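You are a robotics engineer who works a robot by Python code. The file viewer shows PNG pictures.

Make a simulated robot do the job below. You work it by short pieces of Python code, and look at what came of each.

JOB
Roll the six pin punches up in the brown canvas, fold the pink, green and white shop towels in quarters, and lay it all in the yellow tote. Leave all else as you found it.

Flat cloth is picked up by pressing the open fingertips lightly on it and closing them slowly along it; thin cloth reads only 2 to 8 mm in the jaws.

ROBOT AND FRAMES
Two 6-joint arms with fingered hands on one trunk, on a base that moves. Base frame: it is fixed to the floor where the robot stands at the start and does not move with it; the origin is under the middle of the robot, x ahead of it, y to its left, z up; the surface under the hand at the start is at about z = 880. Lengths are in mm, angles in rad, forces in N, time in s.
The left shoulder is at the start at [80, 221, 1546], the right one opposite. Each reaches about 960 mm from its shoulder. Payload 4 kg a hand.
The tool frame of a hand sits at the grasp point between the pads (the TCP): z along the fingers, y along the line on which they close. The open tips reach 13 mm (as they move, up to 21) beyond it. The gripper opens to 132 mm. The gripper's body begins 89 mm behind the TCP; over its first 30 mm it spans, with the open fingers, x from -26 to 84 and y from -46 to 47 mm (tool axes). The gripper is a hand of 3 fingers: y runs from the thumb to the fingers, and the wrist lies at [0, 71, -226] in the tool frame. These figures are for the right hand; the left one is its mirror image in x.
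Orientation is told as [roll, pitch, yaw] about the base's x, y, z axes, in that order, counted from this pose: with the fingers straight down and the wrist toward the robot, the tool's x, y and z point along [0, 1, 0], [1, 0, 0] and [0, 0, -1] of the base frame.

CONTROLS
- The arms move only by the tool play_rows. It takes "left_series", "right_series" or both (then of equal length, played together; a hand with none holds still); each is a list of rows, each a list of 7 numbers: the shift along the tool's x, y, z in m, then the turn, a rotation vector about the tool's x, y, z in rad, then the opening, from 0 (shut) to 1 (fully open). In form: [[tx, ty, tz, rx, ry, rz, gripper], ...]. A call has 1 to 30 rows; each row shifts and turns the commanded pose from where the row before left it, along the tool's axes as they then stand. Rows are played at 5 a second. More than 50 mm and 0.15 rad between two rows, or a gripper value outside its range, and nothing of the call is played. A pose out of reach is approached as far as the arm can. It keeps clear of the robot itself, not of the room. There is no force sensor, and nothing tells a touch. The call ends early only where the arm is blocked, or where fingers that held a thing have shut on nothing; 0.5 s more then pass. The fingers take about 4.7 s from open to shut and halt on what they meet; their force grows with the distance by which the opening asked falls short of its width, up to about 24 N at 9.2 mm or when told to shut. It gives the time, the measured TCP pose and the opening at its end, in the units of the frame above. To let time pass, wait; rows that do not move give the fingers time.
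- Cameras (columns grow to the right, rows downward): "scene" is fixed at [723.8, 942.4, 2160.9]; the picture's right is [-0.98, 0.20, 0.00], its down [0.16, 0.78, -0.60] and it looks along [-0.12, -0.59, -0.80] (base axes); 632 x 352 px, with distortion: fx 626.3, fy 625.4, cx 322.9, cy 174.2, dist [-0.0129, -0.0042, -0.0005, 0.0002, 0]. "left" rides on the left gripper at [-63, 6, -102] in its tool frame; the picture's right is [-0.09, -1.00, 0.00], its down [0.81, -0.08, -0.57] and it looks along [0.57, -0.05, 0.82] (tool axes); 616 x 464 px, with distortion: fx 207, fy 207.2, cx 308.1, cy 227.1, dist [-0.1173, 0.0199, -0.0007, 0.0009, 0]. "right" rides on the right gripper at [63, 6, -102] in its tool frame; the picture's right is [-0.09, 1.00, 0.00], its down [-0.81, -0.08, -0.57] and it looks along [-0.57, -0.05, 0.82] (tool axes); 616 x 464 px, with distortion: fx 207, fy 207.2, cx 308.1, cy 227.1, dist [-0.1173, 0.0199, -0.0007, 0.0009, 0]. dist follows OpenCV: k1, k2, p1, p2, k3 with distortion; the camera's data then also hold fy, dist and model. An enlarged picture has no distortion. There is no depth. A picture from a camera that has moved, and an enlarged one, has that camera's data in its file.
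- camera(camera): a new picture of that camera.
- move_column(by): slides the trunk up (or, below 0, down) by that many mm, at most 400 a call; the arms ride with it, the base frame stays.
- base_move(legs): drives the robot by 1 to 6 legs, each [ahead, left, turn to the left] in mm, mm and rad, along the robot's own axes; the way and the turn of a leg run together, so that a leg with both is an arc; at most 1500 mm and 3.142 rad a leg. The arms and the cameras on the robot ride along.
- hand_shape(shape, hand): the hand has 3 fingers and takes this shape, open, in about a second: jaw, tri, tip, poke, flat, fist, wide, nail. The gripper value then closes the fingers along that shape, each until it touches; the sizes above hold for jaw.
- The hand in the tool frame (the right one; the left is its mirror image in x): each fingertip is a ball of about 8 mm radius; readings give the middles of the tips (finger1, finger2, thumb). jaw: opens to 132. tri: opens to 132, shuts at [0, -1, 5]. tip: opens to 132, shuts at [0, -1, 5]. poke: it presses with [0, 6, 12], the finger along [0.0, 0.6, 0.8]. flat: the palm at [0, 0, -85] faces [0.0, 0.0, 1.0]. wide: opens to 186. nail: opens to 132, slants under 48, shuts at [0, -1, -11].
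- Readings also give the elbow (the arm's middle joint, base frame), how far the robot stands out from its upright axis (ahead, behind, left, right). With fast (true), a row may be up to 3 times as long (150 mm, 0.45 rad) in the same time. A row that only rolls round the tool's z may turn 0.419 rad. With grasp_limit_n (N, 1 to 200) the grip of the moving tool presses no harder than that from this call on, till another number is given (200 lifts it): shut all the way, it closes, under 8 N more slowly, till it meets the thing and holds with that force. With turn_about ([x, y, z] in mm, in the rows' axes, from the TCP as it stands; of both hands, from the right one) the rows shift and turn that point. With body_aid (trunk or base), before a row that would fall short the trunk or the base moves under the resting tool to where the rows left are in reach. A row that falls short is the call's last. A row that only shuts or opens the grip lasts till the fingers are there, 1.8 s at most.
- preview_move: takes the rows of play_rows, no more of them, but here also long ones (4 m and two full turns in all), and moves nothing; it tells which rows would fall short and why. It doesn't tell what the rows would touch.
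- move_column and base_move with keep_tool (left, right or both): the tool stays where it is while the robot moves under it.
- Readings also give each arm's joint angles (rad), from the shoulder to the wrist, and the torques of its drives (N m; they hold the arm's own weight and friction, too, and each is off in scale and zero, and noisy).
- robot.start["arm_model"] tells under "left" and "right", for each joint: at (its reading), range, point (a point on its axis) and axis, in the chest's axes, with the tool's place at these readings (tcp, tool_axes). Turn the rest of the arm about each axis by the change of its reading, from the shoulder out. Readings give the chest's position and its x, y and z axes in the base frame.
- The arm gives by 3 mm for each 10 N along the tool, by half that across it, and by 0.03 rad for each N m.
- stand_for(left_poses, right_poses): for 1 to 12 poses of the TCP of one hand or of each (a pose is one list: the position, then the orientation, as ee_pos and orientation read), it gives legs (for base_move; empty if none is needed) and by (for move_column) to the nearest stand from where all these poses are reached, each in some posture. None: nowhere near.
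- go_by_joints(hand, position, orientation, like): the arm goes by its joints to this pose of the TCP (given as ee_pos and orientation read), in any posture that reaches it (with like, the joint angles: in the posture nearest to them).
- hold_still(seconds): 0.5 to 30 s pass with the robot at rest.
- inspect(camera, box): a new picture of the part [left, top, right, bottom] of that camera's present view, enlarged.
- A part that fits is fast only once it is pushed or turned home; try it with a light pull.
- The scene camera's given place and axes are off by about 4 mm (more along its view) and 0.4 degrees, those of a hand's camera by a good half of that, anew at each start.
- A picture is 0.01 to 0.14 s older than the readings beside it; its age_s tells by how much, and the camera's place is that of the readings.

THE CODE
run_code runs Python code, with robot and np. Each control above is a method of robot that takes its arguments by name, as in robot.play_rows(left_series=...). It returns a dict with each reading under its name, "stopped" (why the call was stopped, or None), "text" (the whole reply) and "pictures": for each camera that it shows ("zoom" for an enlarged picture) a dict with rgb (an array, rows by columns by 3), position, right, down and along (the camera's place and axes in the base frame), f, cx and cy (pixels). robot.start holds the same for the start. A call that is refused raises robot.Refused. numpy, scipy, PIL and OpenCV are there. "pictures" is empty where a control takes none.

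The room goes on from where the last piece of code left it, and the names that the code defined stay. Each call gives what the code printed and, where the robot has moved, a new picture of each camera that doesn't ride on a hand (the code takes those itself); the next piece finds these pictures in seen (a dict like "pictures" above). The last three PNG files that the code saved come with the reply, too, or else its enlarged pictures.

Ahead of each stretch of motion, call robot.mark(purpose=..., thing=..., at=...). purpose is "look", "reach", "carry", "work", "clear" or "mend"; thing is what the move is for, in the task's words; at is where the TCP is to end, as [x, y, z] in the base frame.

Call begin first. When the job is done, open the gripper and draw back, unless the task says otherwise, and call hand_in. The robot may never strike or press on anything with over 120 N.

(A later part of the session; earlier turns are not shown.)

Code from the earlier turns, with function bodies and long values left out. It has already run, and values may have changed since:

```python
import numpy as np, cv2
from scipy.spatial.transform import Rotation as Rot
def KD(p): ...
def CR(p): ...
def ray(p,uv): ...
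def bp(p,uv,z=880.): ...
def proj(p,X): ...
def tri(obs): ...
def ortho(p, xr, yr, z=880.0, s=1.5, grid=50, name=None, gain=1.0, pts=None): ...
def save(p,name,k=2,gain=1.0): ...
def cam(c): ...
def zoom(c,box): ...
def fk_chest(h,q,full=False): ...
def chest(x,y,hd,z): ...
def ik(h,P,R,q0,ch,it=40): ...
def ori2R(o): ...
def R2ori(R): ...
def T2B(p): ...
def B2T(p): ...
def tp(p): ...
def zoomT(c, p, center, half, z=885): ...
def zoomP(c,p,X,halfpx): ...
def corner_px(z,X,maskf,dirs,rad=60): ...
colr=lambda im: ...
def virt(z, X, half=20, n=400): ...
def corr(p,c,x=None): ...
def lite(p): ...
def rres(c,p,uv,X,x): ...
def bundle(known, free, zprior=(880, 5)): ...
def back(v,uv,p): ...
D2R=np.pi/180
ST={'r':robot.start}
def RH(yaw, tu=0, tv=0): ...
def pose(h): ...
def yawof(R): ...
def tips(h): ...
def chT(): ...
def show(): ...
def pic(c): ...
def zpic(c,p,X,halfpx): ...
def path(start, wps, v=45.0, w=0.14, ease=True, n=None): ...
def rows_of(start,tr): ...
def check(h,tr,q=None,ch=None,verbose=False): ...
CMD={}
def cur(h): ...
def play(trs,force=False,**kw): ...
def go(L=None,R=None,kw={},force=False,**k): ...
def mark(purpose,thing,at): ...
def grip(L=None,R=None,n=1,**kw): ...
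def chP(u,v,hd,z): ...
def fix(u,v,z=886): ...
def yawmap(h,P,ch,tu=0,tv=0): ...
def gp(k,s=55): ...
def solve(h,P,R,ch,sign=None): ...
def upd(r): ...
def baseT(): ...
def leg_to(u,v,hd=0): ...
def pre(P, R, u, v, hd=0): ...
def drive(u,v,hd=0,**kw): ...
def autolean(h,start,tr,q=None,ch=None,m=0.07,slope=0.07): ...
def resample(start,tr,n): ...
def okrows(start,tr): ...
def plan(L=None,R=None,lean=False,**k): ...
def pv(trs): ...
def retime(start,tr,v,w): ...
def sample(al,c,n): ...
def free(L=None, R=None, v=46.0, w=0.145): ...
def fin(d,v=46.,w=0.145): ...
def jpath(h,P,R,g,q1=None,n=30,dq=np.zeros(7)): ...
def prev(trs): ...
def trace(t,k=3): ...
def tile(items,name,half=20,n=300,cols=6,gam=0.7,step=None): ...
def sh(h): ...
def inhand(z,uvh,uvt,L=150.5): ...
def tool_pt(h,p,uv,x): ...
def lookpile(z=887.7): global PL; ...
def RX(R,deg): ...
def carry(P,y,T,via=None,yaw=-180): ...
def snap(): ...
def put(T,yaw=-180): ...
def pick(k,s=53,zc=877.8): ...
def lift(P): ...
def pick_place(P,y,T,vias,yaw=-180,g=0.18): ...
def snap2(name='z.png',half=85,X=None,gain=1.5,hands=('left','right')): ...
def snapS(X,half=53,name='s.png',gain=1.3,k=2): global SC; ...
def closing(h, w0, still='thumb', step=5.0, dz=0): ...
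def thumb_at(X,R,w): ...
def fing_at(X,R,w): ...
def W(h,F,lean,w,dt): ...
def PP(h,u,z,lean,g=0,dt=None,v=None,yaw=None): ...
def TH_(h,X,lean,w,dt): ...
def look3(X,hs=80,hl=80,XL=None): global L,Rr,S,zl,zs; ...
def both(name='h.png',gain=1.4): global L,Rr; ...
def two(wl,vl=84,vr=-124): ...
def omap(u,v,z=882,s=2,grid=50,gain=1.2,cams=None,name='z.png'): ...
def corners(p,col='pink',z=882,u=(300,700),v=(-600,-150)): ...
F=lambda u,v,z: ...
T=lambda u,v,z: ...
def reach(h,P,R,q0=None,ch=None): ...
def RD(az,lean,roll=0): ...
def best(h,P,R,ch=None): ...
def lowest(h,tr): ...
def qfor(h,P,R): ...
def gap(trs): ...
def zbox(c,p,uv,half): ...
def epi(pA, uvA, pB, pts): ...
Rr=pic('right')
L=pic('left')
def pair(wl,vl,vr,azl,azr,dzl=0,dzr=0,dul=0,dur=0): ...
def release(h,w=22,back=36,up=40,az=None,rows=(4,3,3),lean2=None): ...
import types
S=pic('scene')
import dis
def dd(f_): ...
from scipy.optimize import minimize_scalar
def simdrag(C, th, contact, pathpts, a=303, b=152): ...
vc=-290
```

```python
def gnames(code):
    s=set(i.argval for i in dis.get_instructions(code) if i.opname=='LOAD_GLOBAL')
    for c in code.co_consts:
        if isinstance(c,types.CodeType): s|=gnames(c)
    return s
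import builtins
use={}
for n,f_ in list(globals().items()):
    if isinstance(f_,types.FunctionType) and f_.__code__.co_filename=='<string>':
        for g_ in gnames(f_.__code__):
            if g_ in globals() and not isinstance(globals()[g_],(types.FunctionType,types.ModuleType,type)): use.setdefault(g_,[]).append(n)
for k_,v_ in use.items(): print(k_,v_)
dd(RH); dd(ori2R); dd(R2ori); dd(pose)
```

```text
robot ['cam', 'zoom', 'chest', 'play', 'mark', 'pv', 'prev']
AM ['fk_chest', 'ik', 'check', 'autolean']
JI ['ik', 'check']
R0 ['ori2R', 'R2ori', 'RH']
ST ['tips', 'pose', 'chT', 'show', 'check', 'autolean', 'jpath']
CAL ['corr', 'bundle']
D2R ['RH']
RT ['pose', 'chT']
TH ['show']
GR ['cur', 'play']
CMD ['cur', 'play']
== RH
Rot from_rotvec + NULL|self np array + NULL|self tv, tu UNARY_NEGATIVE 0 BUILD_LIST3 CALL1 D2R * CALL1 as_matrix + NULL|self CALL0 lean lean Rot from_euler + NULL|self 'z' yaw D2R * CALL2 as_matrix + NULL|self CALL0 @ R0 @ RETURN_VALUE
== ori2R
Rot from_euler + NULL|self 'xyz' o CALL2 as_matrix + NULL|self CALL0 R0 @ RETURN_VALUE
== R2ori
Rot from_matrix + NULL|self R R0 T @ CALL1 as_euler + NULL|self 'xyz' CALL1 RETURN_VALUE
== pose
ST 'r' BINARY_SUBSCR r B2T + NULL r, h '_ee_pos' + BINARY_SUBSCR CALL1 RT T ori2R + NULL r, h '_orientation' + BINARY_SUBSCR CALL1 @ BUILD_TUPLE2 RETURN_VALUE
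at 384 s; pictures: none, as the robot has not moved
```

```python
R0=np.array([[0,1,0],[1,0,0],[0,0,-1.]])
show(); print(RD(-5,45).round(2), cur('left')[1].round(2))
def RY(deg,R): return Rot.from_euler('y',deg*D2R).as_matrix()@R
def test():
  vc=-290
  for bu in (-120,-38,40):
    ch=chP(bu,-365,0,1566)
    for az in (25,35):
      for h,s in (('left',1),('right',-1)):
        Ra=RD(-s*az,70); res=[]
        b=best(h,np.array([295,vc+s*58,882.]),Ra,ch); q=b[0]; res.append((round(float(b[1])),round(float(b[2]),2)))
        for th,u,z in ((10,330,980),(30,430,1030),(45,520,985),(55,570,920),(65,572,910),(75,572,910),(85,572,910)):
            b=reach(h,np.array([u,vc+s*58,z*1.]),RY(th,Ra),q,ch); q=b[0]; res.append((round(float(b[1])),round(float(b[2]),2)))
        print(bu,az,h,res)
test()
```

```text
left [ 419.  -231.5  962.8] yaw -5.5 z [ 0.71 -0.06 -0.7 ] w 49.4 q [-0.29 -0.27  0.    1.89 -0.03 -1.53  0.19]
right [ 414.  -511.7  962.5] yaw 29.7 z [ 0.61  0.36 -0.71] w 48.2 q [-0.06 -0.28  0.    1.9   0.05 -1.54 -0.46]
t 384.2 base [ -38. -365.] 0.011 chest z 1566.1 stopped None
[[ 0.09  0.7   0.7 ]
 [ 1.   -0.06 -0.06]
 [ 0.    0.71 -0.71]] [[ 0.09  0.7   0.7 ]
 [ 1.   -0.06 -0.06]
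 [-0.    0.71 -0.71]]
-120 25 left [(0, 0.71), (0, 0.64), (0, 0.16), (0, 0.15), (47, 0.33), (94, 0.15), (133, 0.0), (180, 0.0)]
-120 25 right [(0, 0.87), (0, 0.74), (0, 0.25), (0, 0.27), (62, 0.14), (110, 0.14), (150, 0.14), (191, 0.14)]
-120 35 left [(0, 0.75), (0, 0.68), (0, 0.14), (0, 0.16), (58, 0.17), (103, 0.17), (142, 0.17), (189, 0.15)]
-120 35 right [(0, 0.85), (0, 0.75), (0, 0.25), (0, 0.29), (76, 0.06), (125, 0.06), (166, 0.06), (201, 0.06)]
-38 25 left [(0, 0.53), (0, 0.52), (0, 0.15), (0, 0.04), (0, 0.22), (19, 0.0), (61, 0.0), (103, 0.0)]
-38 25 right [(0, 0.75), (0, 0.62), (0, 0.24), (0, 0.15), (0, 0.4), (47, 0.22), (91, 0.04), (128, 0.0)]
-38 35 left [(0, 0.57), (0, 0.55), (0, 0.12), (0, 0.03), (0, 0.28), (45, 0.11), (83, 0.0), (132, 0.0)]
-38 35 right [(0, 0.71), (0, 0.62), (0, 0.25), (0, 0.16), (1, 0.24), (53, 0.24), (98, 0.06), (132, 0.0)]
40 25 left [(0, 0.39), (0, 0.33), (0, 0.2), (4, 0.0), (0, 0.07), (0, 0.02), (0, 0.03), (52, 0.0)]
40 25 right [(0, 0.33), (0, 0.56), (0, 0.28), (0, 0.11), (0, 0.2), (0, 0.17), (14, 0.17), (57, 0.0)]
40 35 left [(0, 0.42), (0, 0.38), (0, 0.14), (11, 0.0), (0, 0.08), (0, 0.05), (4, 0.16), (48, 0.1)]
40 35 right [(0, 0.47), (0, 0.54), (0, 0.29), (0, 0.12), (0, 0.21), (0, 0.2), (23, 0.0), (63, 0.0)]
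at 384 s; pictures: none, as the robot has not moved
```

```python
dd(gap); dd(lowest)
def dragplan():
    Rd=RD(25,30); w=84; g=w/132
    TA=lambda u,v,z=890:thumb_at((u,v,z),Rd,w)
    wr=[(TA(488,-480,912),Rd,g,-4),(TA(495,-477),Rd,g,-2)]
    wl=[((345,-195,965),RD(-18,58),0.36,-3),((265,-140,945),RD(-30,70),0.34,-3)]
    return wl,wr,TA,Rd,g
wl,wr,TA,Rd,gd=dragplan()
pts=[(460,-482),(420,-474),(385,-450),(362,-415),(352,-370),(348,-330),(343,-300),(335,-285),(326,-280)]
trs=plan(L=wl+[(None,None,None,-16)],R=wr+[(TA(*p_),Rd,gd,20) for p_ in pts])
for h_ in trs: print(h_,check(h_,trs[h_]),lowest(h_,trs[h_]))
print(gap(trs))
def test():
  vc=-290
  for bu in (-100,-38):
    ch=chP(bu,-365,0,1566)
    for az in (30,):
      for h,s in (('left',1),('right',-1)):
        Ra=RD(-s*az,72); res=[]
        b=best(h,np.array([250,vc+s*80,875.]),Ra,ch); q=b[0]; res.append((round(float(b[1])),round(float(b[2]),2)))
        for th,u,z in ((0,295,882),(0,240,950),(5,205,1000),(15,280,1022),(35,345,988),(55,385,938),(65,402,910),(75,402,910),(85,402,910)):
            b=reach(h,np.array([u,vc+s*58,z*1.]),RY(th,Ra),q,ch); q=b[0]; res.append((round(float(b[1])),round(float(b[2]),2)))
        print(bu,az,h,res)
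test()
```

```text
== gap
<h 'right' bool(==) to L1 1 to L2 -1 s np array + NULL|self BUILD_LIST (0, 0, -20) LIST_EXTEND BUILD_LIST (0, 50, -40) LIST_EXTEND BUILD_LIST (0, -50, -40) LIST_EXTEND BUILD_LIST (0, 0, -110) LIST_EXTEND s 60 * 0 -102 BUILD_LIST BUILD_LIST (0, 35, -170) LIST_EXTEND BUILD_LIST (0, 71, -226) LIST_EXTEND BUILD_LIST CALL c np array + NULL|self BUILD_LIST (25, 30, 25, 50, 28, 45, 55) LIST_EXTEND CALL r P, c R T @ + r BUILD_TUPLE RETURN_VALUE> MAKE_FUNCTION pts 1000000000.0 m zip + NULL trs 'left' BINARY_SUBSCR trs 'right' BINARY_SUBSCR CALL2 GET_ITER to L2 UNPACK_SEQUENCE2 a, b pts 'left' a 0 BINARY_SUBSCR a 1 BINARY_SUBSCR CALL3 UNPACK_SEQUENCE2 A, ra pts 'right' b 0 BINARY_SUBSCR b 1 BINARY_SUBSCR CALL3 UNPACK_SEQUENCE2 B, rb min + NULL m np linalg norm + NULL|self A None None BUILD_SLICE2 None BUILD_TUPLE2 BINARY_SUBSCR B None BINARY_SUBSCR - 2 ('axis',) CALL_KW2 ra None None BUILD_SLICE2 None BUILD_TUPLE2 BINARY_SUBSCR - rb None BINARY_SUBSCR - min + NULL|self CALL0 CALL2 m to L1 END_FOR POP_TOP round + NULL m CALL1 RETURN_VALUE
== lowest
np array + NULL|self (-28, 28) GET_ITER x y z SWAP4 BUILD_LIST0 SWAP2 GET_ITER to L4 x ((-60, 13), (60, 13), (-70, -50), (70, -50)) GET_ITER GET_ITER to L3 UNPACK_SEQUENCE2 y, z x, y z BUILD_LIST3 LIST_APPEND3 to L2 END_FOR POP_TOP to L1 END_FOR POP_TOP SWAP4 z y x (1,) GET_ITER s y SWAP3 BUILD_LIST0 SWAP2 GET_ITER to L10 s (-20, 20) GET_ITER GET_ITER to L9 y, s 84 * h 'right' bool(==) to L7 1 to L8 -1 * y -102 BUILD_LIST3 LIST_APPEND3 to L6 END_FOR POP_TOP to L5 END_FOR POP_TOP SWAP3 y s + BUILD_LIST0 (0, 120, -226) LIST_EXTEND1 BUILD_LIST0 (50, 71, -226) LIST_EXTEND1 BUILD_LIST0 (-50, 71, -226) LIST_EXTEND1 BUILD_LIST3 + CALL1 pts min + NULL pts BUILD_TUPLE1 <RETURN_GENERATOR POP_TOP .0 GET_ITER to L2 UNPACK_SEQUENCE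 P, R g, P pts R T @ + None None BUILD_SLICE 2 BUILD_TUPLE BINARY_SUBSCR min + NULL|self CALL YIELD_VALUE POP_TOP to L1 END_FOR POP_TOP None INTRINSIC_STOPITERATION_ERROR RERAISE> MAKE_FUNCTION closure tr GET_ITER CALL0 CALL1 round + NULL|self 0 CALL1 RETURN_VALUE SWAP2 POP_TOP SWAP4 z y x RERAISE0 SWAP2 POP_TOP SWAP3 y s RERAISE0
left {'err': np.float64(0.0), 'jump': np.float64(0.59), 'margin': np.float64(0.49), 'q': array([ 1.  , -0.63,  0.  ,  1.85,  0.55, -1.25, -1.72])} 884.0
right {'err': np.float64(0.0), 'jump': np.float64(0.15), 'margin': np.float64(0.26), 'q': array([-0.83,  0.08,  0.  ,  1.46,  0.07, -1.71,  0.41])} 878.0
51
-100 30 left [(0, 0.61), (0, 0.69), (0, 0.47), (0, 0.34), (0, 0.41), (0, 0.2), (0, 0.0), (3, 0.0), (33, 0.0), (107, 0.0)]
-100 30 right [(0, 0.72), (0, 0.82), (0, 0.65), (0, 0.54), (0, 0.5), (0, 0.32), (0, 0.14), (0, 0.14), (0, 0.1), (26, 0.0)]
-38 30 left [(0, 0.49), (0, 0.55), (0, 0.33), (0, 0.19), (0, 0.34), (0, 0.23), (11, 0.0), (37, 0.0), (94, 0.0), (126, 0.0)]
-38 30 right [(0, 0.64), (0, 0.73), (0, 0.52), (0, 0.37), (0, 0.42), (0, 0.36), (0, 0.13), (0, 0.08), (3, 0.0), (25, 0.0)]
at 384 s; pictures: none, as the robot has not moved
```

```python
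pts=[(465,-505),(425,-520),(388,-505),(362,-465),(352,-420),(348,-380),(343,-345),(335,-330),(326,-326)]
o=simdrag((503,-375),85.6,(495,-477),pts)
wl=[((345,-205,965),RD(-14,58),0.36,-3),((262,-175,950),RD(-25,70),0.34,-3)]
mark('reach','pink shop towel',TA(495,-477))
trs=plan(L=wl,R=wr); print(gap(trs),[check(h_,trs[h_]) for h_ in trs])
play(trs)
mark('work','pink shop towel',TA(*pts[4]))
go(R=[(TA(*p_),Rd,gd,20) for p_ in pts[:5]])
show(); print(tips('right'))
both(); omap((230,680),(-600,-120),cams=[L,Rr],s=1.6)
```

```text
[ 465. -505.] 77.7 [[529.0, -569.0], [380.0, -537.0], [445.0, -241.0], [593.0, -273.0]]
[ 425. -520.] 67.5 [[477.0, -595.0], [336.0, -536.0], [452.0, -256.0], [592.0, -315.0]]
[ 388. -505.] 56.5 [[424.0, -588.0], [298.0, -504.0], [465.0, -251.0], [591.0, -335.0]]
[ 362. -465.] 43.5 [[379.0, -554.0], [274.0, -444.0], [494.0, -235.0], [598.0, -345.0]]
[ 352. -420.] 31.3 [[350.0, -511.0], [271.0, -381.0], [529.0, -223.0], [608.0, -353.0]]
[ 348. -380.] 20.4 [[328.0, -469.0], [275.0, -326.0], [559.0, -220.0], [612.0, -363.0]]
[ 343. -345.] 10.7 [[309.0, -429.0], [281.0, -280.0], [578.0, -223.0], [607.0, -373.0]]
[ 335. -330.] 6.1 [[294.0, -411.0], [278.0, -260.0], [579.0, -228.0], [595.0, -379.0]]
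[ 326. -326.] 4.6 [[283.0, -406.0], [271.0, -254.0], [573.0, -230.0], [585.0, -382.0]]
155 [{'err': np.float64(0.0), 'jump': np.float64(0.62), 'margin': np.float64(0.41), 'q': array([ 0.76, -0.74,  0.  ,  1.9 ,  0.57, -1.04, -1.47])}, {'err': np.float64(0.0), 'jump': np.float64(0.16), 'margin': np.float64(0.25), 'q': array([-0.23,  0.22,  0.  ,  1.29, -0.04, -1.68, -0.2 ])}]
left [ 292.4 -185.8  960. ] yaw -20.6 z [ 0.85 -0.32 -0.41] w 46.4 q [ 0.24 -0.74  0.    1.98  0.32 -0.9  -0.76]
right [ 386.2 -401.   933.9] yaw 25.0 z [ 0.45  0.21 -0.87] w 85.4 q [-0.5  -0.12  0.    1.73  0.02 -1.78  0.07]
t 389.1 base [ -38. -365.] 0.011 chest z 1566.1 stopped None
[[ 423.89703697 -370.8706675   953.83945577]
 [ 433.15264913 -393.03540985  953.31235024]
 [ 348.4784251  -418.67951164  904.01127693]]
at 389 s; pictures: scene, h.png, _o.png, z.png
```

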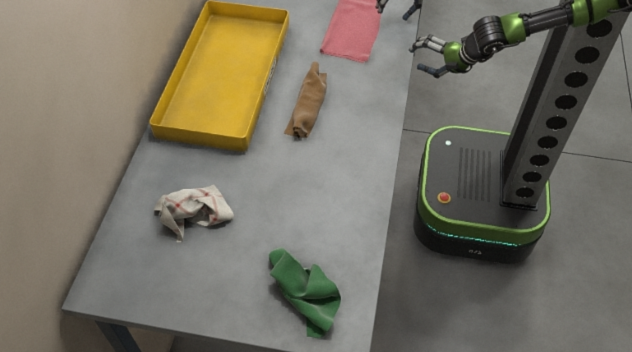

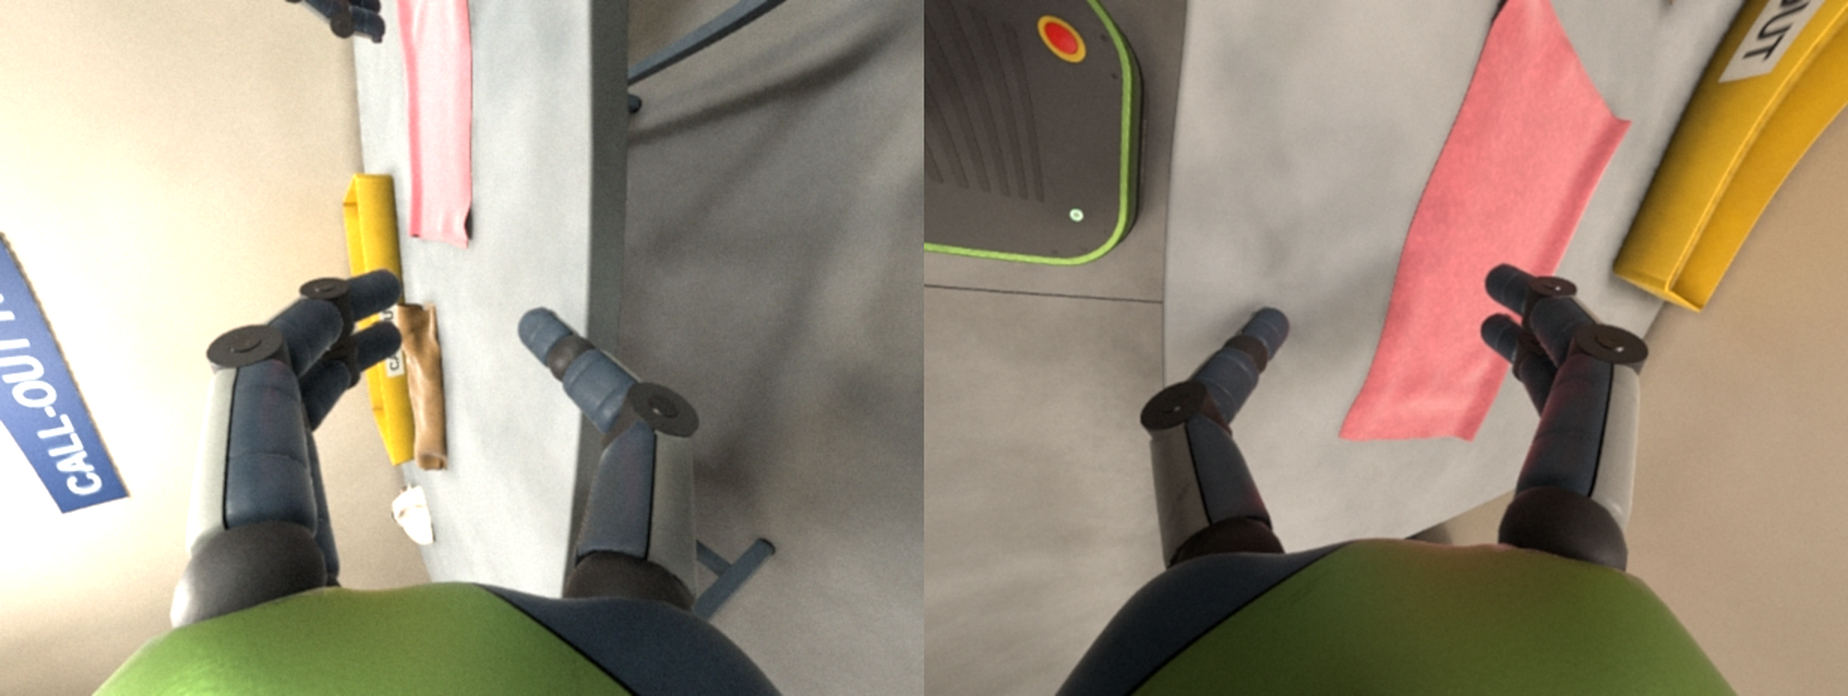

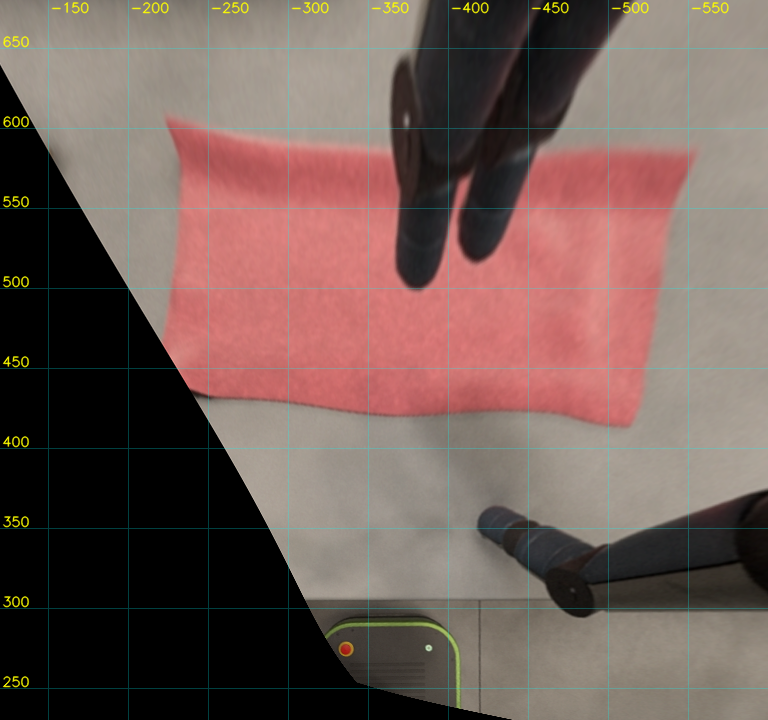

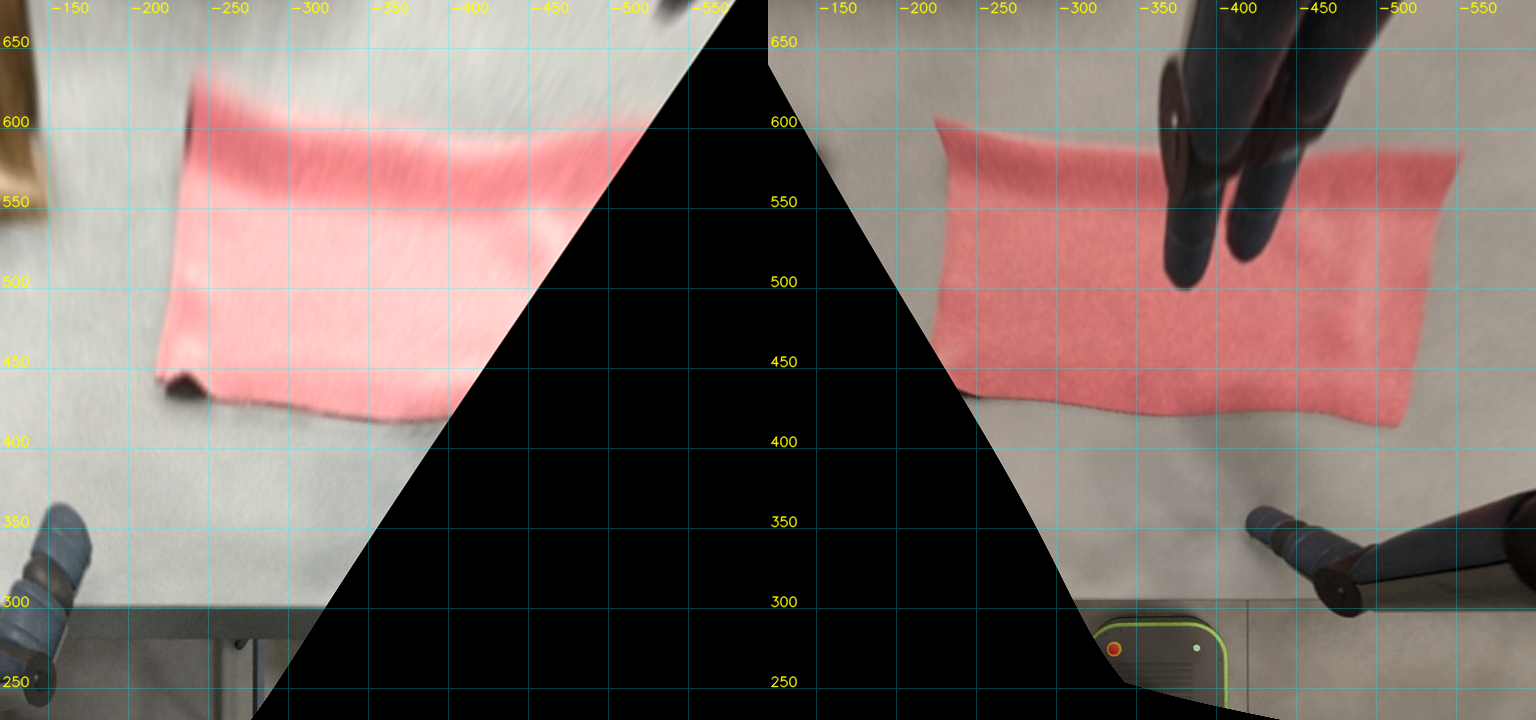

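```python
print(ST['r']['text'][:1500]); print([k for k in ST['r'].keys()])
print(CMD['left'][0],CMD['right'][0])
CMD.clear()
print(cur('left')[0],cur('right')[0])
trs=plan(L=[((262,-175,950),RD(-25,70),0.34,-3)])
print(prev(trs))
dd(prev); dd(cur)
```

```text
time: 389.1
left_ee_pos: [199.6, -283.2, 960.0]
left_orientation: [0.0, -1.147, -0.75]
left_grip_width: 46.4
left_shape: jaw
left_fingertips: [[-11.7, 31.3, 4.9], [12.5, 30.8, 4.9], [-0.1, -33.2, 3.9]]
left_joint angles: [0.237, -0.735, 0.0, 1.981, 0.321, -0.897, -0.764]
left_joint torques: [-0.25, -5.16, -0.76, 6.15, 0.35, 0.44, -0.05]
left_elbow: [-239.0, -119.0, 1262.0]
right_ee_pos: [204.3, -517.9, 933.9]
right_orientation: [0.003, -0.525, 0.045]
right_grip_width: 85.4
right_shape: jaw
right_fingertips: [[11.4, 50.6, 6.3], [-12.6, 49.5, 6.2], [-0.1, -51.0, 5.0]]
right_joint angles: [-0.499, -0.119, 0.0, 1.73, 0.016, -1.782, 0.073]
right_joint torques: [0.5, 6.41, -1.12, 7.35, 0.16, -0.13, -0.22]
right_elbow: [-189.0, -561.0, 1189.0]
right joints allow a turn about the tool's z of: [2.793, -2.967]
trunk travel left (down, up): [-819.0, 21.0]
robot x, y, heading: [-174.3, -322.9, -0.38]
stands out: [480.0, 290.0, 310.0, 320.0]
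chest position: [-173.8, -325.7, 1566.1]
chest axes: [[0.9285, -0.3713, -0.0005], [0.3713, 0.9285, -0.0001], [0.0005, -0.0001, 1.0]]
['stopped', 'text', 'time', 'left_ee_pos', 'left_orientation', 'left_grip_width', 'left_shape', 'left_fingertips', 'left_joint angles', 'left_joint torques', 'left_elbow', 'right_ee_pos', 'right_orientation', 'right_grip_width', 'right_shape', 'right_fingertips', 'right_joint angles', 'right_joint torques', 'right_elbow', "right joints allow a turn about the tool's z of", 'trunk travel left (down, up)', 'robot x, y, heading', 'stands out', 'chest position', 'chest axes', 'pictures']
[ 262. -175.  950.] [ 389.89045191 -402.33139211  918.9873067 ]
[ 292.42897807 -185.81628773  960.        ] [ 386.17734409 -401.03111963  933.9       ]
left hand would fall short: row 1, 2, 3 (row 1: the arm would meet the robot's body; short by 11.0 mm and 0.035 rad; no clear posture reaches the last pose from here; it does with the base 100.0 mm ahead and 0.0 to the left; it does with the tool turned by [0.175, 0.07, 0.175] rad about the base axes; with body_aid the robot looks for a place from which the rows are in reach)
left fingertips at the last pose, as now bent (base frame): [[177.0, -281.0, 977.0], [195.0, -265.0, 977.0], [171.0, -256
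False
== prev
len + NULL next + NULL iter + NULL trs values + NULL|self CALL0 CALL1 CALL1 CALL1 n int + NULL np ceil + NULL|self n 30 / CALL1 CALL1 st trs items + NULL|self CALL0 GET_ITER h t SWAP3 BUILD_MAP0 SWAP2 GET_ITER to L4 UNPACK_SEQUENCE2 h, t h, st 1 bool(==) to L2 t to L3 t None None -1 BUILD_SLICE3 BINARY_SUBSCR None None st BUILD_SLICE3 BINARY_SUBSCR None None -1 BUILD_SLICE3 BINARY_SUBSCR MAP_ADD2 to L1 END_FOR POP_TOP d h t robot preview_move () BUILD_MAP0 d items + NULL|self CALL0 GET_ITER h t SWAP3 BUILD_MAP0 SWAP2 GET_ITER to L6 UNPACK_SEQUENCE2 h, t h '_series' + rows_of + NULL cur + NULL h CALL1 t CALL2 MAP_ADD2 to L5 END_FOR POP_TOP SWAP3 t h DICT_MERGE1 CALL_FUNCTION_EX1 'text' BINARY_SUBSCR t t startswith + NULL|self 'every' CALL1 TO_BOOL to L7 print + NULL t None 500 BINARY_SLICE CALL1 POP_TOP t startswith + NULL|self 'every' CALL1 RETURN_VALUE SWAP2 POP_TOP SWAP3 t h RERAISE0 SWAP2 POP_TOP SWAP3 t h RERAISE0
== cur
h CMD CONTAINS_OP0 to L1 CMD h BINARY_SUBSCR GR h BINARY_SUBSCR BUILD_TUPLE1 + RETURN_VALUE pose + NULL h CALL1 GR h BINARY_SUBSCR BUILD_TUPLE1 + RETURN_VALUE
at 389 s; pictures: scene
```

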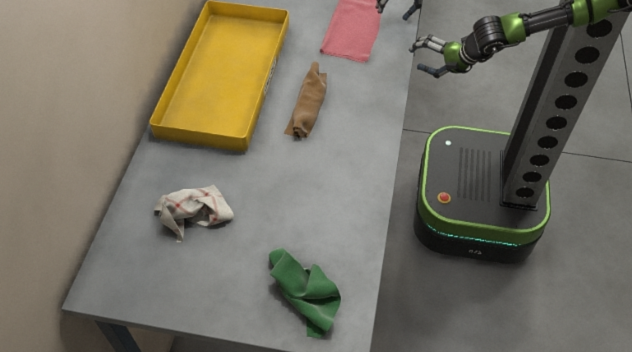

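```python
def run(trs,tol=8,**kw):
    if not prev(trs): raise RuntimeError('preview failed')
    r=play(trs,**kw)
    for h in trs:
        d=np.linalg.norm(pose(h)[0]-trs[h][-1][0])
        if d>tol:
            print('NOT ARRIVED',h,round(d,1),r['text'][:300]); CMD.clear(); raise RuntimeError('not arrived')
    return r
def mv(L=None,R=None,kw={},**k): return run(plan(L=L,R=R,**k),**kw)
mark('mend','pink shop towel',TA(495,-477))
mv(R=[(TA(440,-455,920),Rd,gd,-3),(TA(492,-476,906),Rd,gd,-2),(TA(495,-477),Rd,gd,-2)])
print(tips('right')[2])
mark('work','pink shop towel',TA(*pts[4]))
mv(R=[(TA(*p_),Rd,gd,20) for p_ in pts[:5]])
show(); print(tips('right')[2])
both(); omap((230,680),(-600,-120),cams=[Rr],s=1.6)
```

```text
[ 497.36181036 -475.59956931  890.88049917]
left [ 292.2 -185.8  960. ] yaw -20.6 z [ 0.85 -0.32 -0.41] w 46.4 q [ 0.24 -0.74  0.    1.98  0.32 -0.9  -0.76]
right [ 390.7 -402.2  920.4] yaw 25.1 z [ 0.45  0.21 -0.87] w 84.6 q [-0.49 -0.1   0.    1.67  0.01 -1.75  0.06]
t 393.7 base [ -38. -365.] 0.011 chest z 1566.1 stopped None
[ 351.42378144 -420.47740458  891.12761167]
at 394 s; pictures: scene, h.png, _o.png, z.png
```

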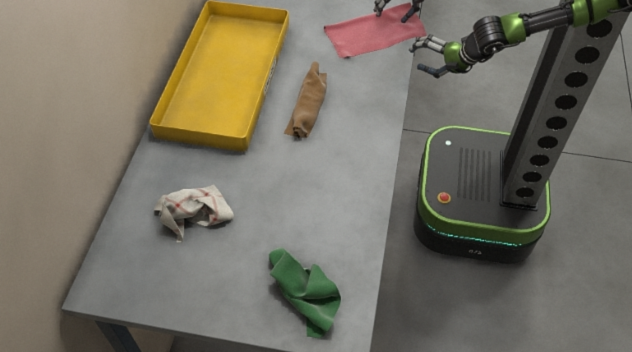

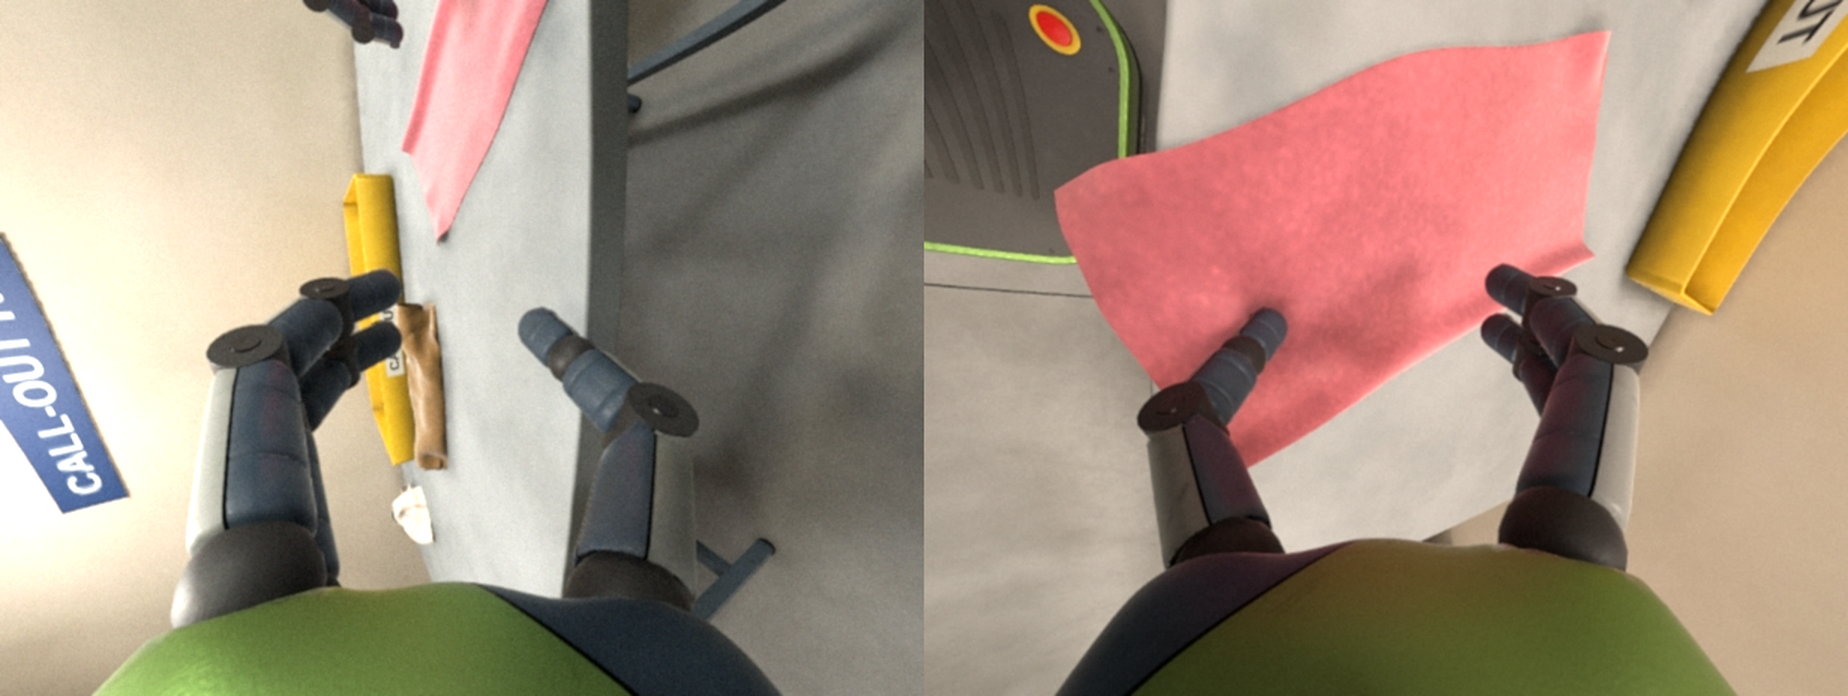

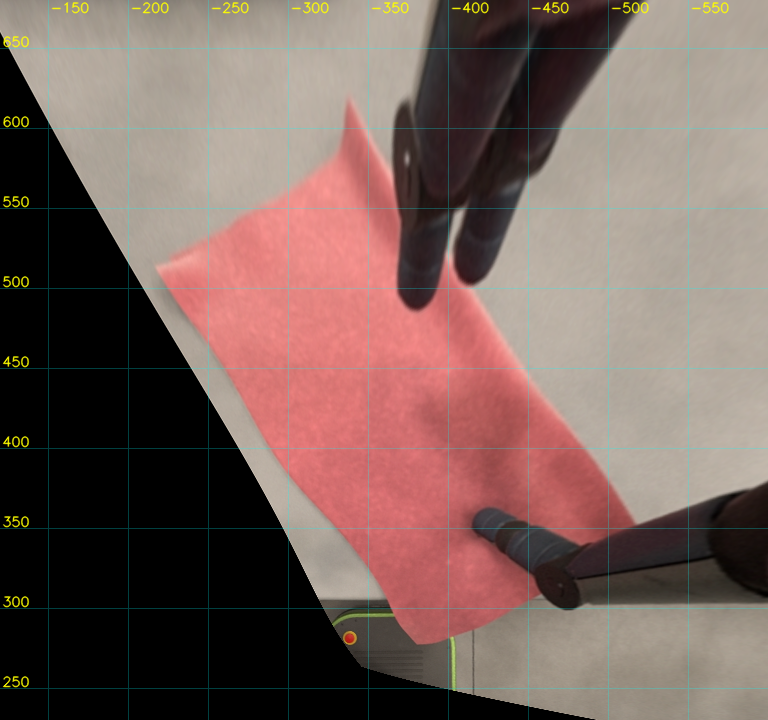

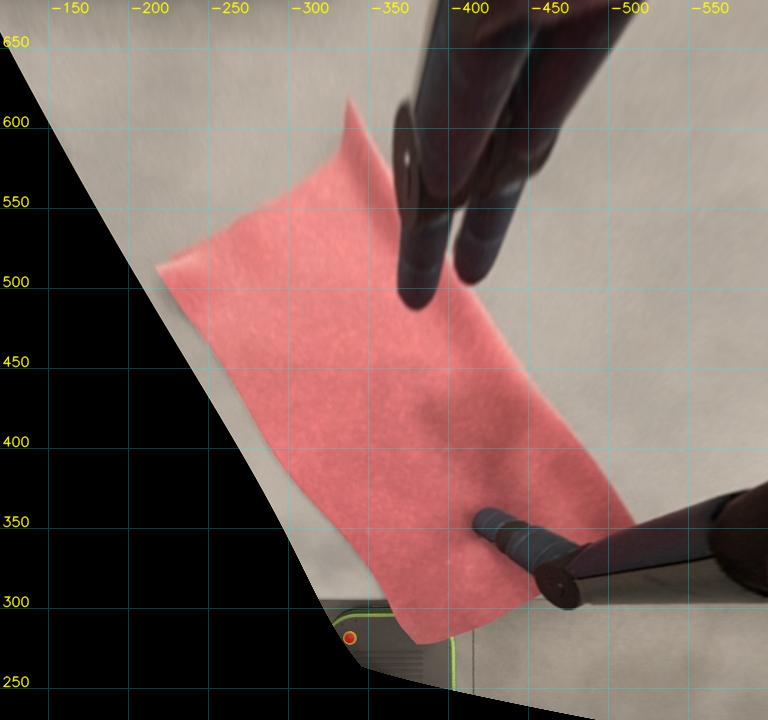

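```python
pts2=[(348,-380),(345,-340),(340,-312),(328,-300)]
o=simdrag((436,-360),35,(352,-420),pts2)
trs=plan(L=[((312,-128,962),RD(-8,64),0.35,-3),(None,None,None,-4)],R=[(TA(*p_),Rd,gd,20) for p_ in pts2])
print(gap(trs),len(trs['left']))
mark('work','pink shop towel',TA(*pts2[-1]))
run(trs)
show(); print(tips('right')[2])
both(); omap((230,680),(-500,-120),cams=[L,Rr],s=1.6)
```

```text
[ 348. -380.] 24.3 [[335.0, -468.0], [272.0, -330.0], [548.0, -205.0], [611.0, -343.0]]
[ 345. -340.] 13.4 [[315.0, -424.0], [280.0, -276.0], [575.0, -206.0], [610.0, -354.0]]
[ 340. -312.] 5.5 [[299.0, -391.0], [285.0, -240.0], [586.0, -211.0], [601.0, -362.0]]
[ 328. -300.] 1.6 [[282.0, -376.0], [278.0, -224.0], [580.0, -216.0], [585.0, -368.0]]
55 7
left hand would fall short: row 1, 2 (row 1: the arm would meet the robot's body; short by 29.0 mm and 0.07 rad; no clear posture reaches the last pose from here; it does with the base 100.0 mm ahead and 0.0 to the left; it does with the tool turned by [0.14, 0.227, 0.0] rad about the base axes; with body_aid the robot looks for a place from which the rows are in reach)
left fingertips at the last pose, as now bent (base frame): [[250.0, -257.0, 988.0], [262.0, -237.0, 988.0], [231.0, -232.0, 93
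Traceback (most recent call last):
  File "code161", line 6, in <module>
    run(trs)
    ~~~^^^^^
  File "code160", line 2, in run
    if not prev(trs): raise RuntimeError('preview failed')
                      ^^^^^^^^^^^^^^^^^^^^^^^^^^^^^^^^^^^^
RuntimeError: preview failed
at 394 s; pictures: scene
```

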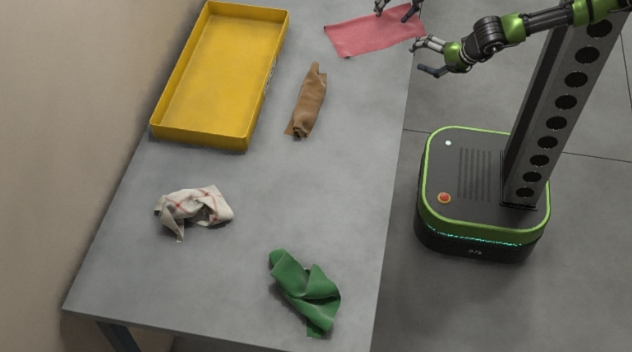

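```python
mark('work','pink shop towel',TA(*pts2[-1]))
drive(-165,-350,0,keep_tool='right'); CMD.clear()
show(); print(tips('right')[2])
mv(R=[(TA(*p_),Rd,gd,20) for p_ in pts2])
show(); print(tips('right')[2])
both(); omap((230,680),(-500,-120),cams=[L,Rr],s=1.6)
```

```text
left [ 171.  -174.8  959.9] yaw -21.3 z [ 0.85 -0.33 -0.41] w 46.4 q [ 0.24 -0.74  0.    1.98  0.32 -0.9  -0.76]
right [ 393.4 -402.1  920.2] yaw 24.7 z [ 0.44  0.21 -0.87] w 84.8 q [-0.34  0.21  0.    1.31 -0.01 -1.7  -0.1 ]
t 397.0 base [-164. -349.] 0.001 chest z 1566.1 stopped None
[ 353.93725652 -420.17208168  891.14504513]
left [ 170.9 -174.3  959.9] yaw -21.2 z [ 0.85 -0.33 -0.41] w 46.4 q [ 0.24 -0.74  0.    1.98  0.32 -0.9  -0.76]
right [ 366.2 -281.7  920.2] yaw 24.9 z [ 0.45  0.21 -0.87] w 83.8 q [-0.6   0.3   0.    1.19  0.02 -1.66  0.16]
t 398.9 base [-164. -349.] 0.001 chest z 1566.1 stopped None
[ 327.88886912 -299.77692055  890.98093872]
at 399 s; pictures: scene, h.png, _o.png, z.png
```

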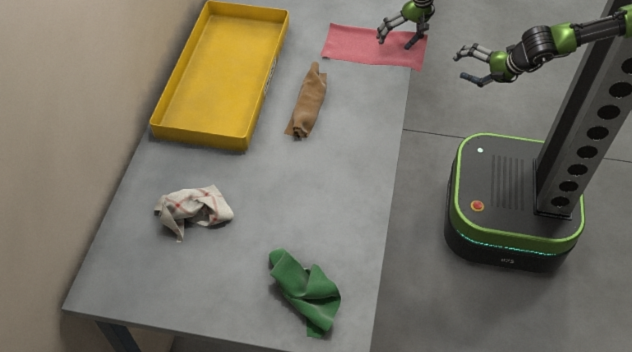

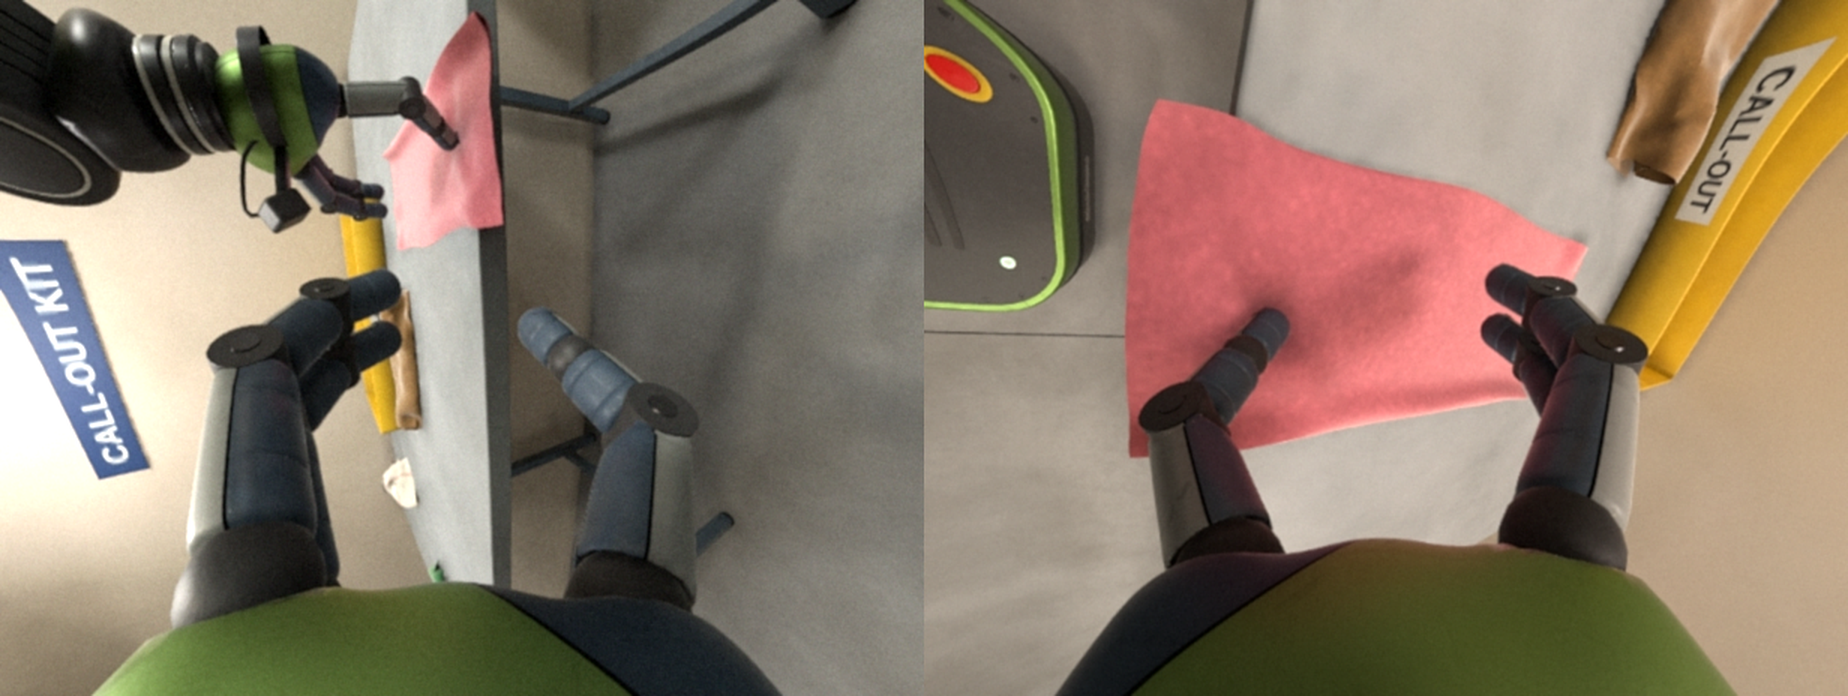

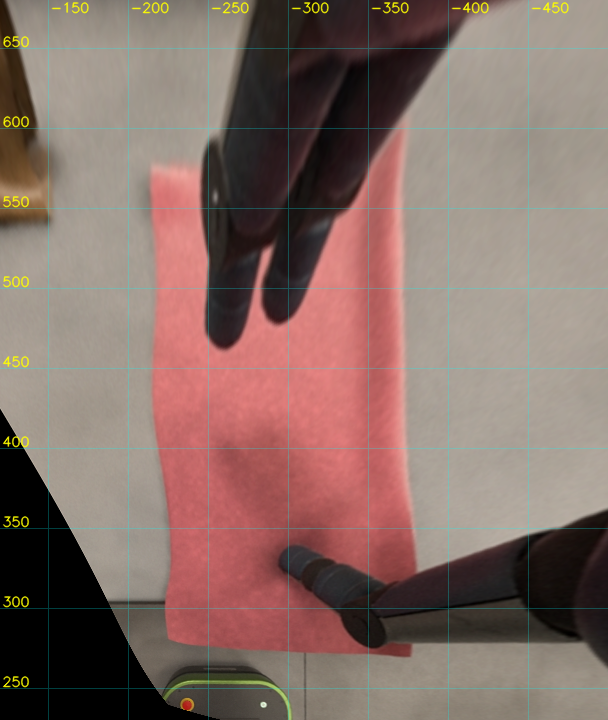

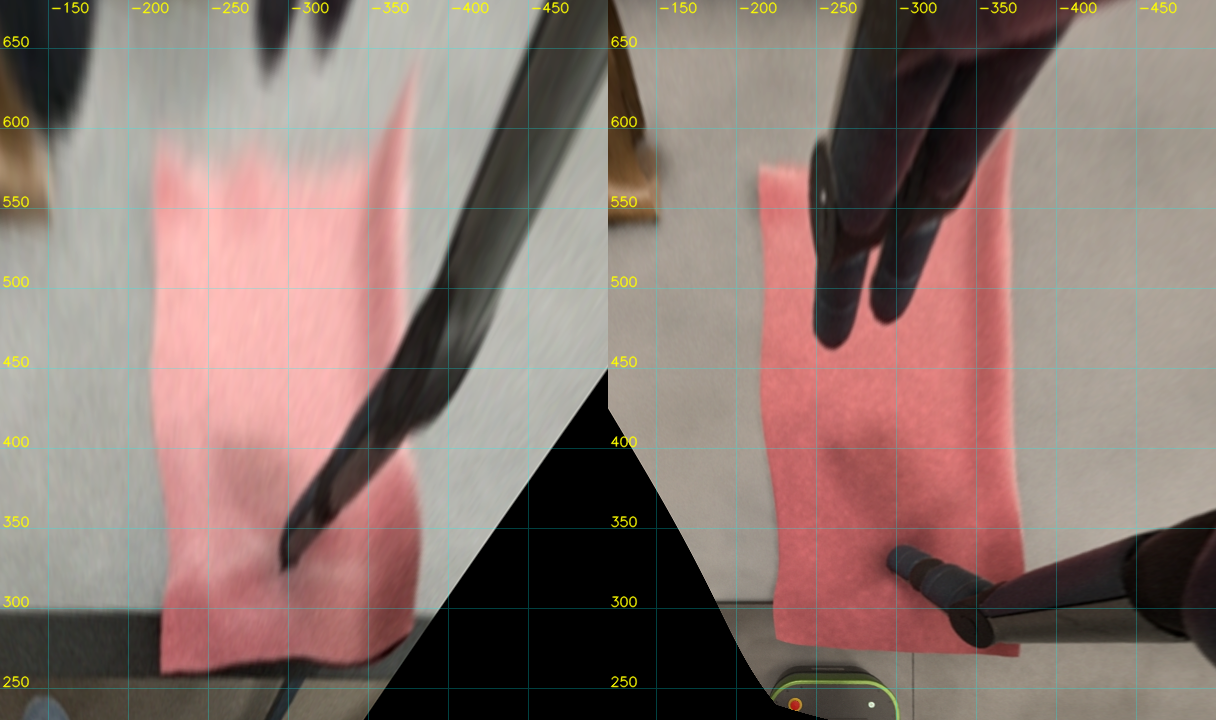

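```python
def cp(x,y):  # composite px -> (cam, uv)
    return (L,(x/1.5,y/1.5)) if x<924 else (Rr,((x-924)/1.5,y/1.5))
print(tri([cp(502,226),cp(1158,100)]))
print(tri([cp(478,13),cp(1130,457)]))
for x,y in ((1240,60),(1235,110),(480,260),(484,400),(506,300)):
    c_,uv=cp(x,y); print((x,y),bp(c_,uv,879.7).round(1))
z=zbox('left',L,(480/1.5,120/1.5),90)
save(z,'z.png',k=1)
```

```text
(array([ 280.18161659, -222.19261374,  869.35381872]), [np.float64(1.7365630412701245), np.float64(1.7365630412701325)])
(array([ 271.65118494, -367.29743252,  887.43469747]), [np.float64(2.634278941499905), np.float64(2.634278941499696)])
(1240, 60) [ 303.6 -204.8  879.7]
(1235, 110) [ 304.7 -220.7  879.7]
(480, 260) [ 301.  -195.1  879.7]
(484, 400) [306.9 -63.  879.7]
(506, 300) [ 262.2 -165.2  879.7]
at 399 s; pictures: z.png
```

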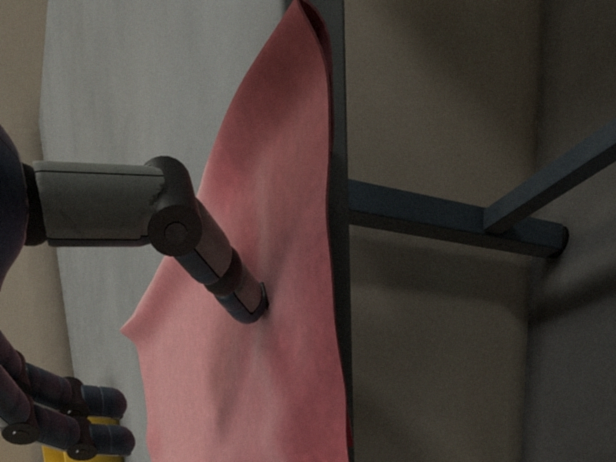

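```python
RL=RD(-30,72); RR_=RD(30,72)
def test():
    ch=chT()
    for h,v,Ra in (('left',-242,RL),('right',-345,RR_)):
        q=best(h,np.array([292,v,886.]),Ra,ch)[0]; res=[]
        for u,z in ((240,960),(222,1012),(280,1020),(340,988),(380,940),(398,908)):
            m=None
            for th in range(0,100,5):
                b=reach(h,np.array([u,v,z*1.]),RY(th,Ra),q,ch)
                if b[1]<0.5 and b[2]>0.05: m=th; qq=b[0]
                elif m is not None: break
            res.append((u,z,m)); 
        print(h,res)
test()
g48=48/132
mark('reach','pink shop towel',(262,-345,882))
wr=[(TA(320,-300),Rd,gd,-1),(TA(316,-306,915),Rd,gd,-2),((290,-345,935),RD(28,52),0.5,-3),((245,-365,895),RR_,g48,-3),((252,-360,884),RR_,g48,-1)]
wl=[(None,None,None,-3),((205,-190,925),RD(-26,69),g48,-3),((245,-218,882),RL,g48,-3),((254,-223,875),RL,g48,-1)]
trs=plan(L=wl,R=wr); print(gap(trs),[lowest(h_,trs[h_]) for h_ in trs])
for P_,R_,g_ in trs['right']: print((P_+R_@[0,-(g_*66+8.7),4.2]).round())
print(prev(trs))
```

```text
left [(240, 960, 45), (222, 1012, 40), (280, 1020, 35), (340, 988, 40), (380, 940, 55), (398, 908, 70)]
right [(240, 960, 55), (222, 1012, 45), (280, 1020, 40), (340, 988, 50), (380, 940, 75), (398, 908, 65)]
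74 [np.float64(814.0), np.float64(823.0)]
[ 320. -300.  890.]
[ 318. -302.  902.]
[ 316. -306.  915.]
[ 308. -318.  910.]
[ 288. -340.  905.]
[ 270. -355.  900.]
[ 256. -362.  890.]
[ 243. -367.  875.]
[ 240. -368.  863.]
[ 247. -363.  852.]
left hand would fall short: row 4 (row 4: the arm would meet the robot's body; short by 8.0 mm and 0.035 rad; another posture of the arm reaches the last pose; with body_aid the robot looks for a place from which the rows are in reach)
left fingertips at the last pose, as now bent (base frame): [[149.0, -322.0, 903.0], [168.0, -307.0, 903.0], [146.0, -298.0, 842.0]]
right fingertips at the last pose, as now bent (base frame): [[115.0, -414.0, 929.0], [117.0, -438.0, 929.0], [83.0, -430.0, 834.0]
False
at 399 s; pictures: scene
```

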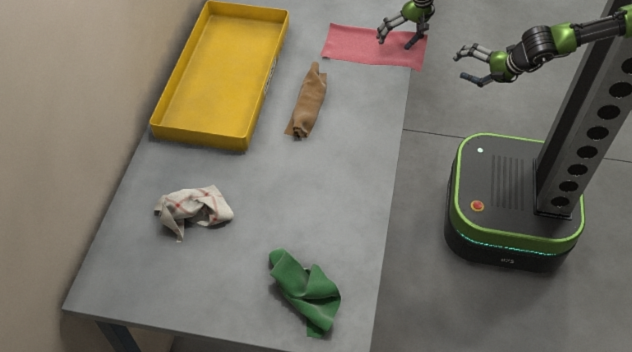

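```python
def TW(X,R,w,dt): return (thumb_at(X,R,w),R,w/132,dt)
wr=[(TA(320,-300),Rd,gd,-1),TW((312,-306,918),Rd,82,-2),TW((262,-350,922),RD(28,48),64,-3),TW((236,-368,885),RD(30,64),52,-2),TW((240,-366,852),RR_,48,-2)]
wl=[(None,None,None,-3),((208,-200,935),RD(-21,67),g48,-3),((240,-215,892),RD(-27,71),g48,-2),((250,-220,875),RL,g48,-2)]
trs=plan(L=wl,R=wr); print(gap(trs),len(trs['left']))
run(trs)
show(); print(tips('left').round(),tips('right').round())
both()
```

```text
66 10
left [ 249.9 -220.   875.1] yaw -30.1 z [ 0.82 -0.48 -0.31] w 46.9 q [ 0.05 -0.42  0.    1.5   0.5  -0.65 -0.91]
right [ 245.2 -363.2  884.5] yaw 29.9 z [ 0.82  0.48 -0.3 ] w 47.4 q [-0.62 -0.36  0.    1.49 -0.09 -0.56  0.15]
t 401.4 base [-163. -349.] 0.001 chest z 1566.1 stopped None
[[ 256. -238.  904.]
 [ 268. -217.  904.]
 [ 244. -217.  842.]] [[ 251. -345.  912.]
 [ 264. -366.  913.]
 [ 240. -367.  852.]]
at 401 s; pictures: scene, h.png
```

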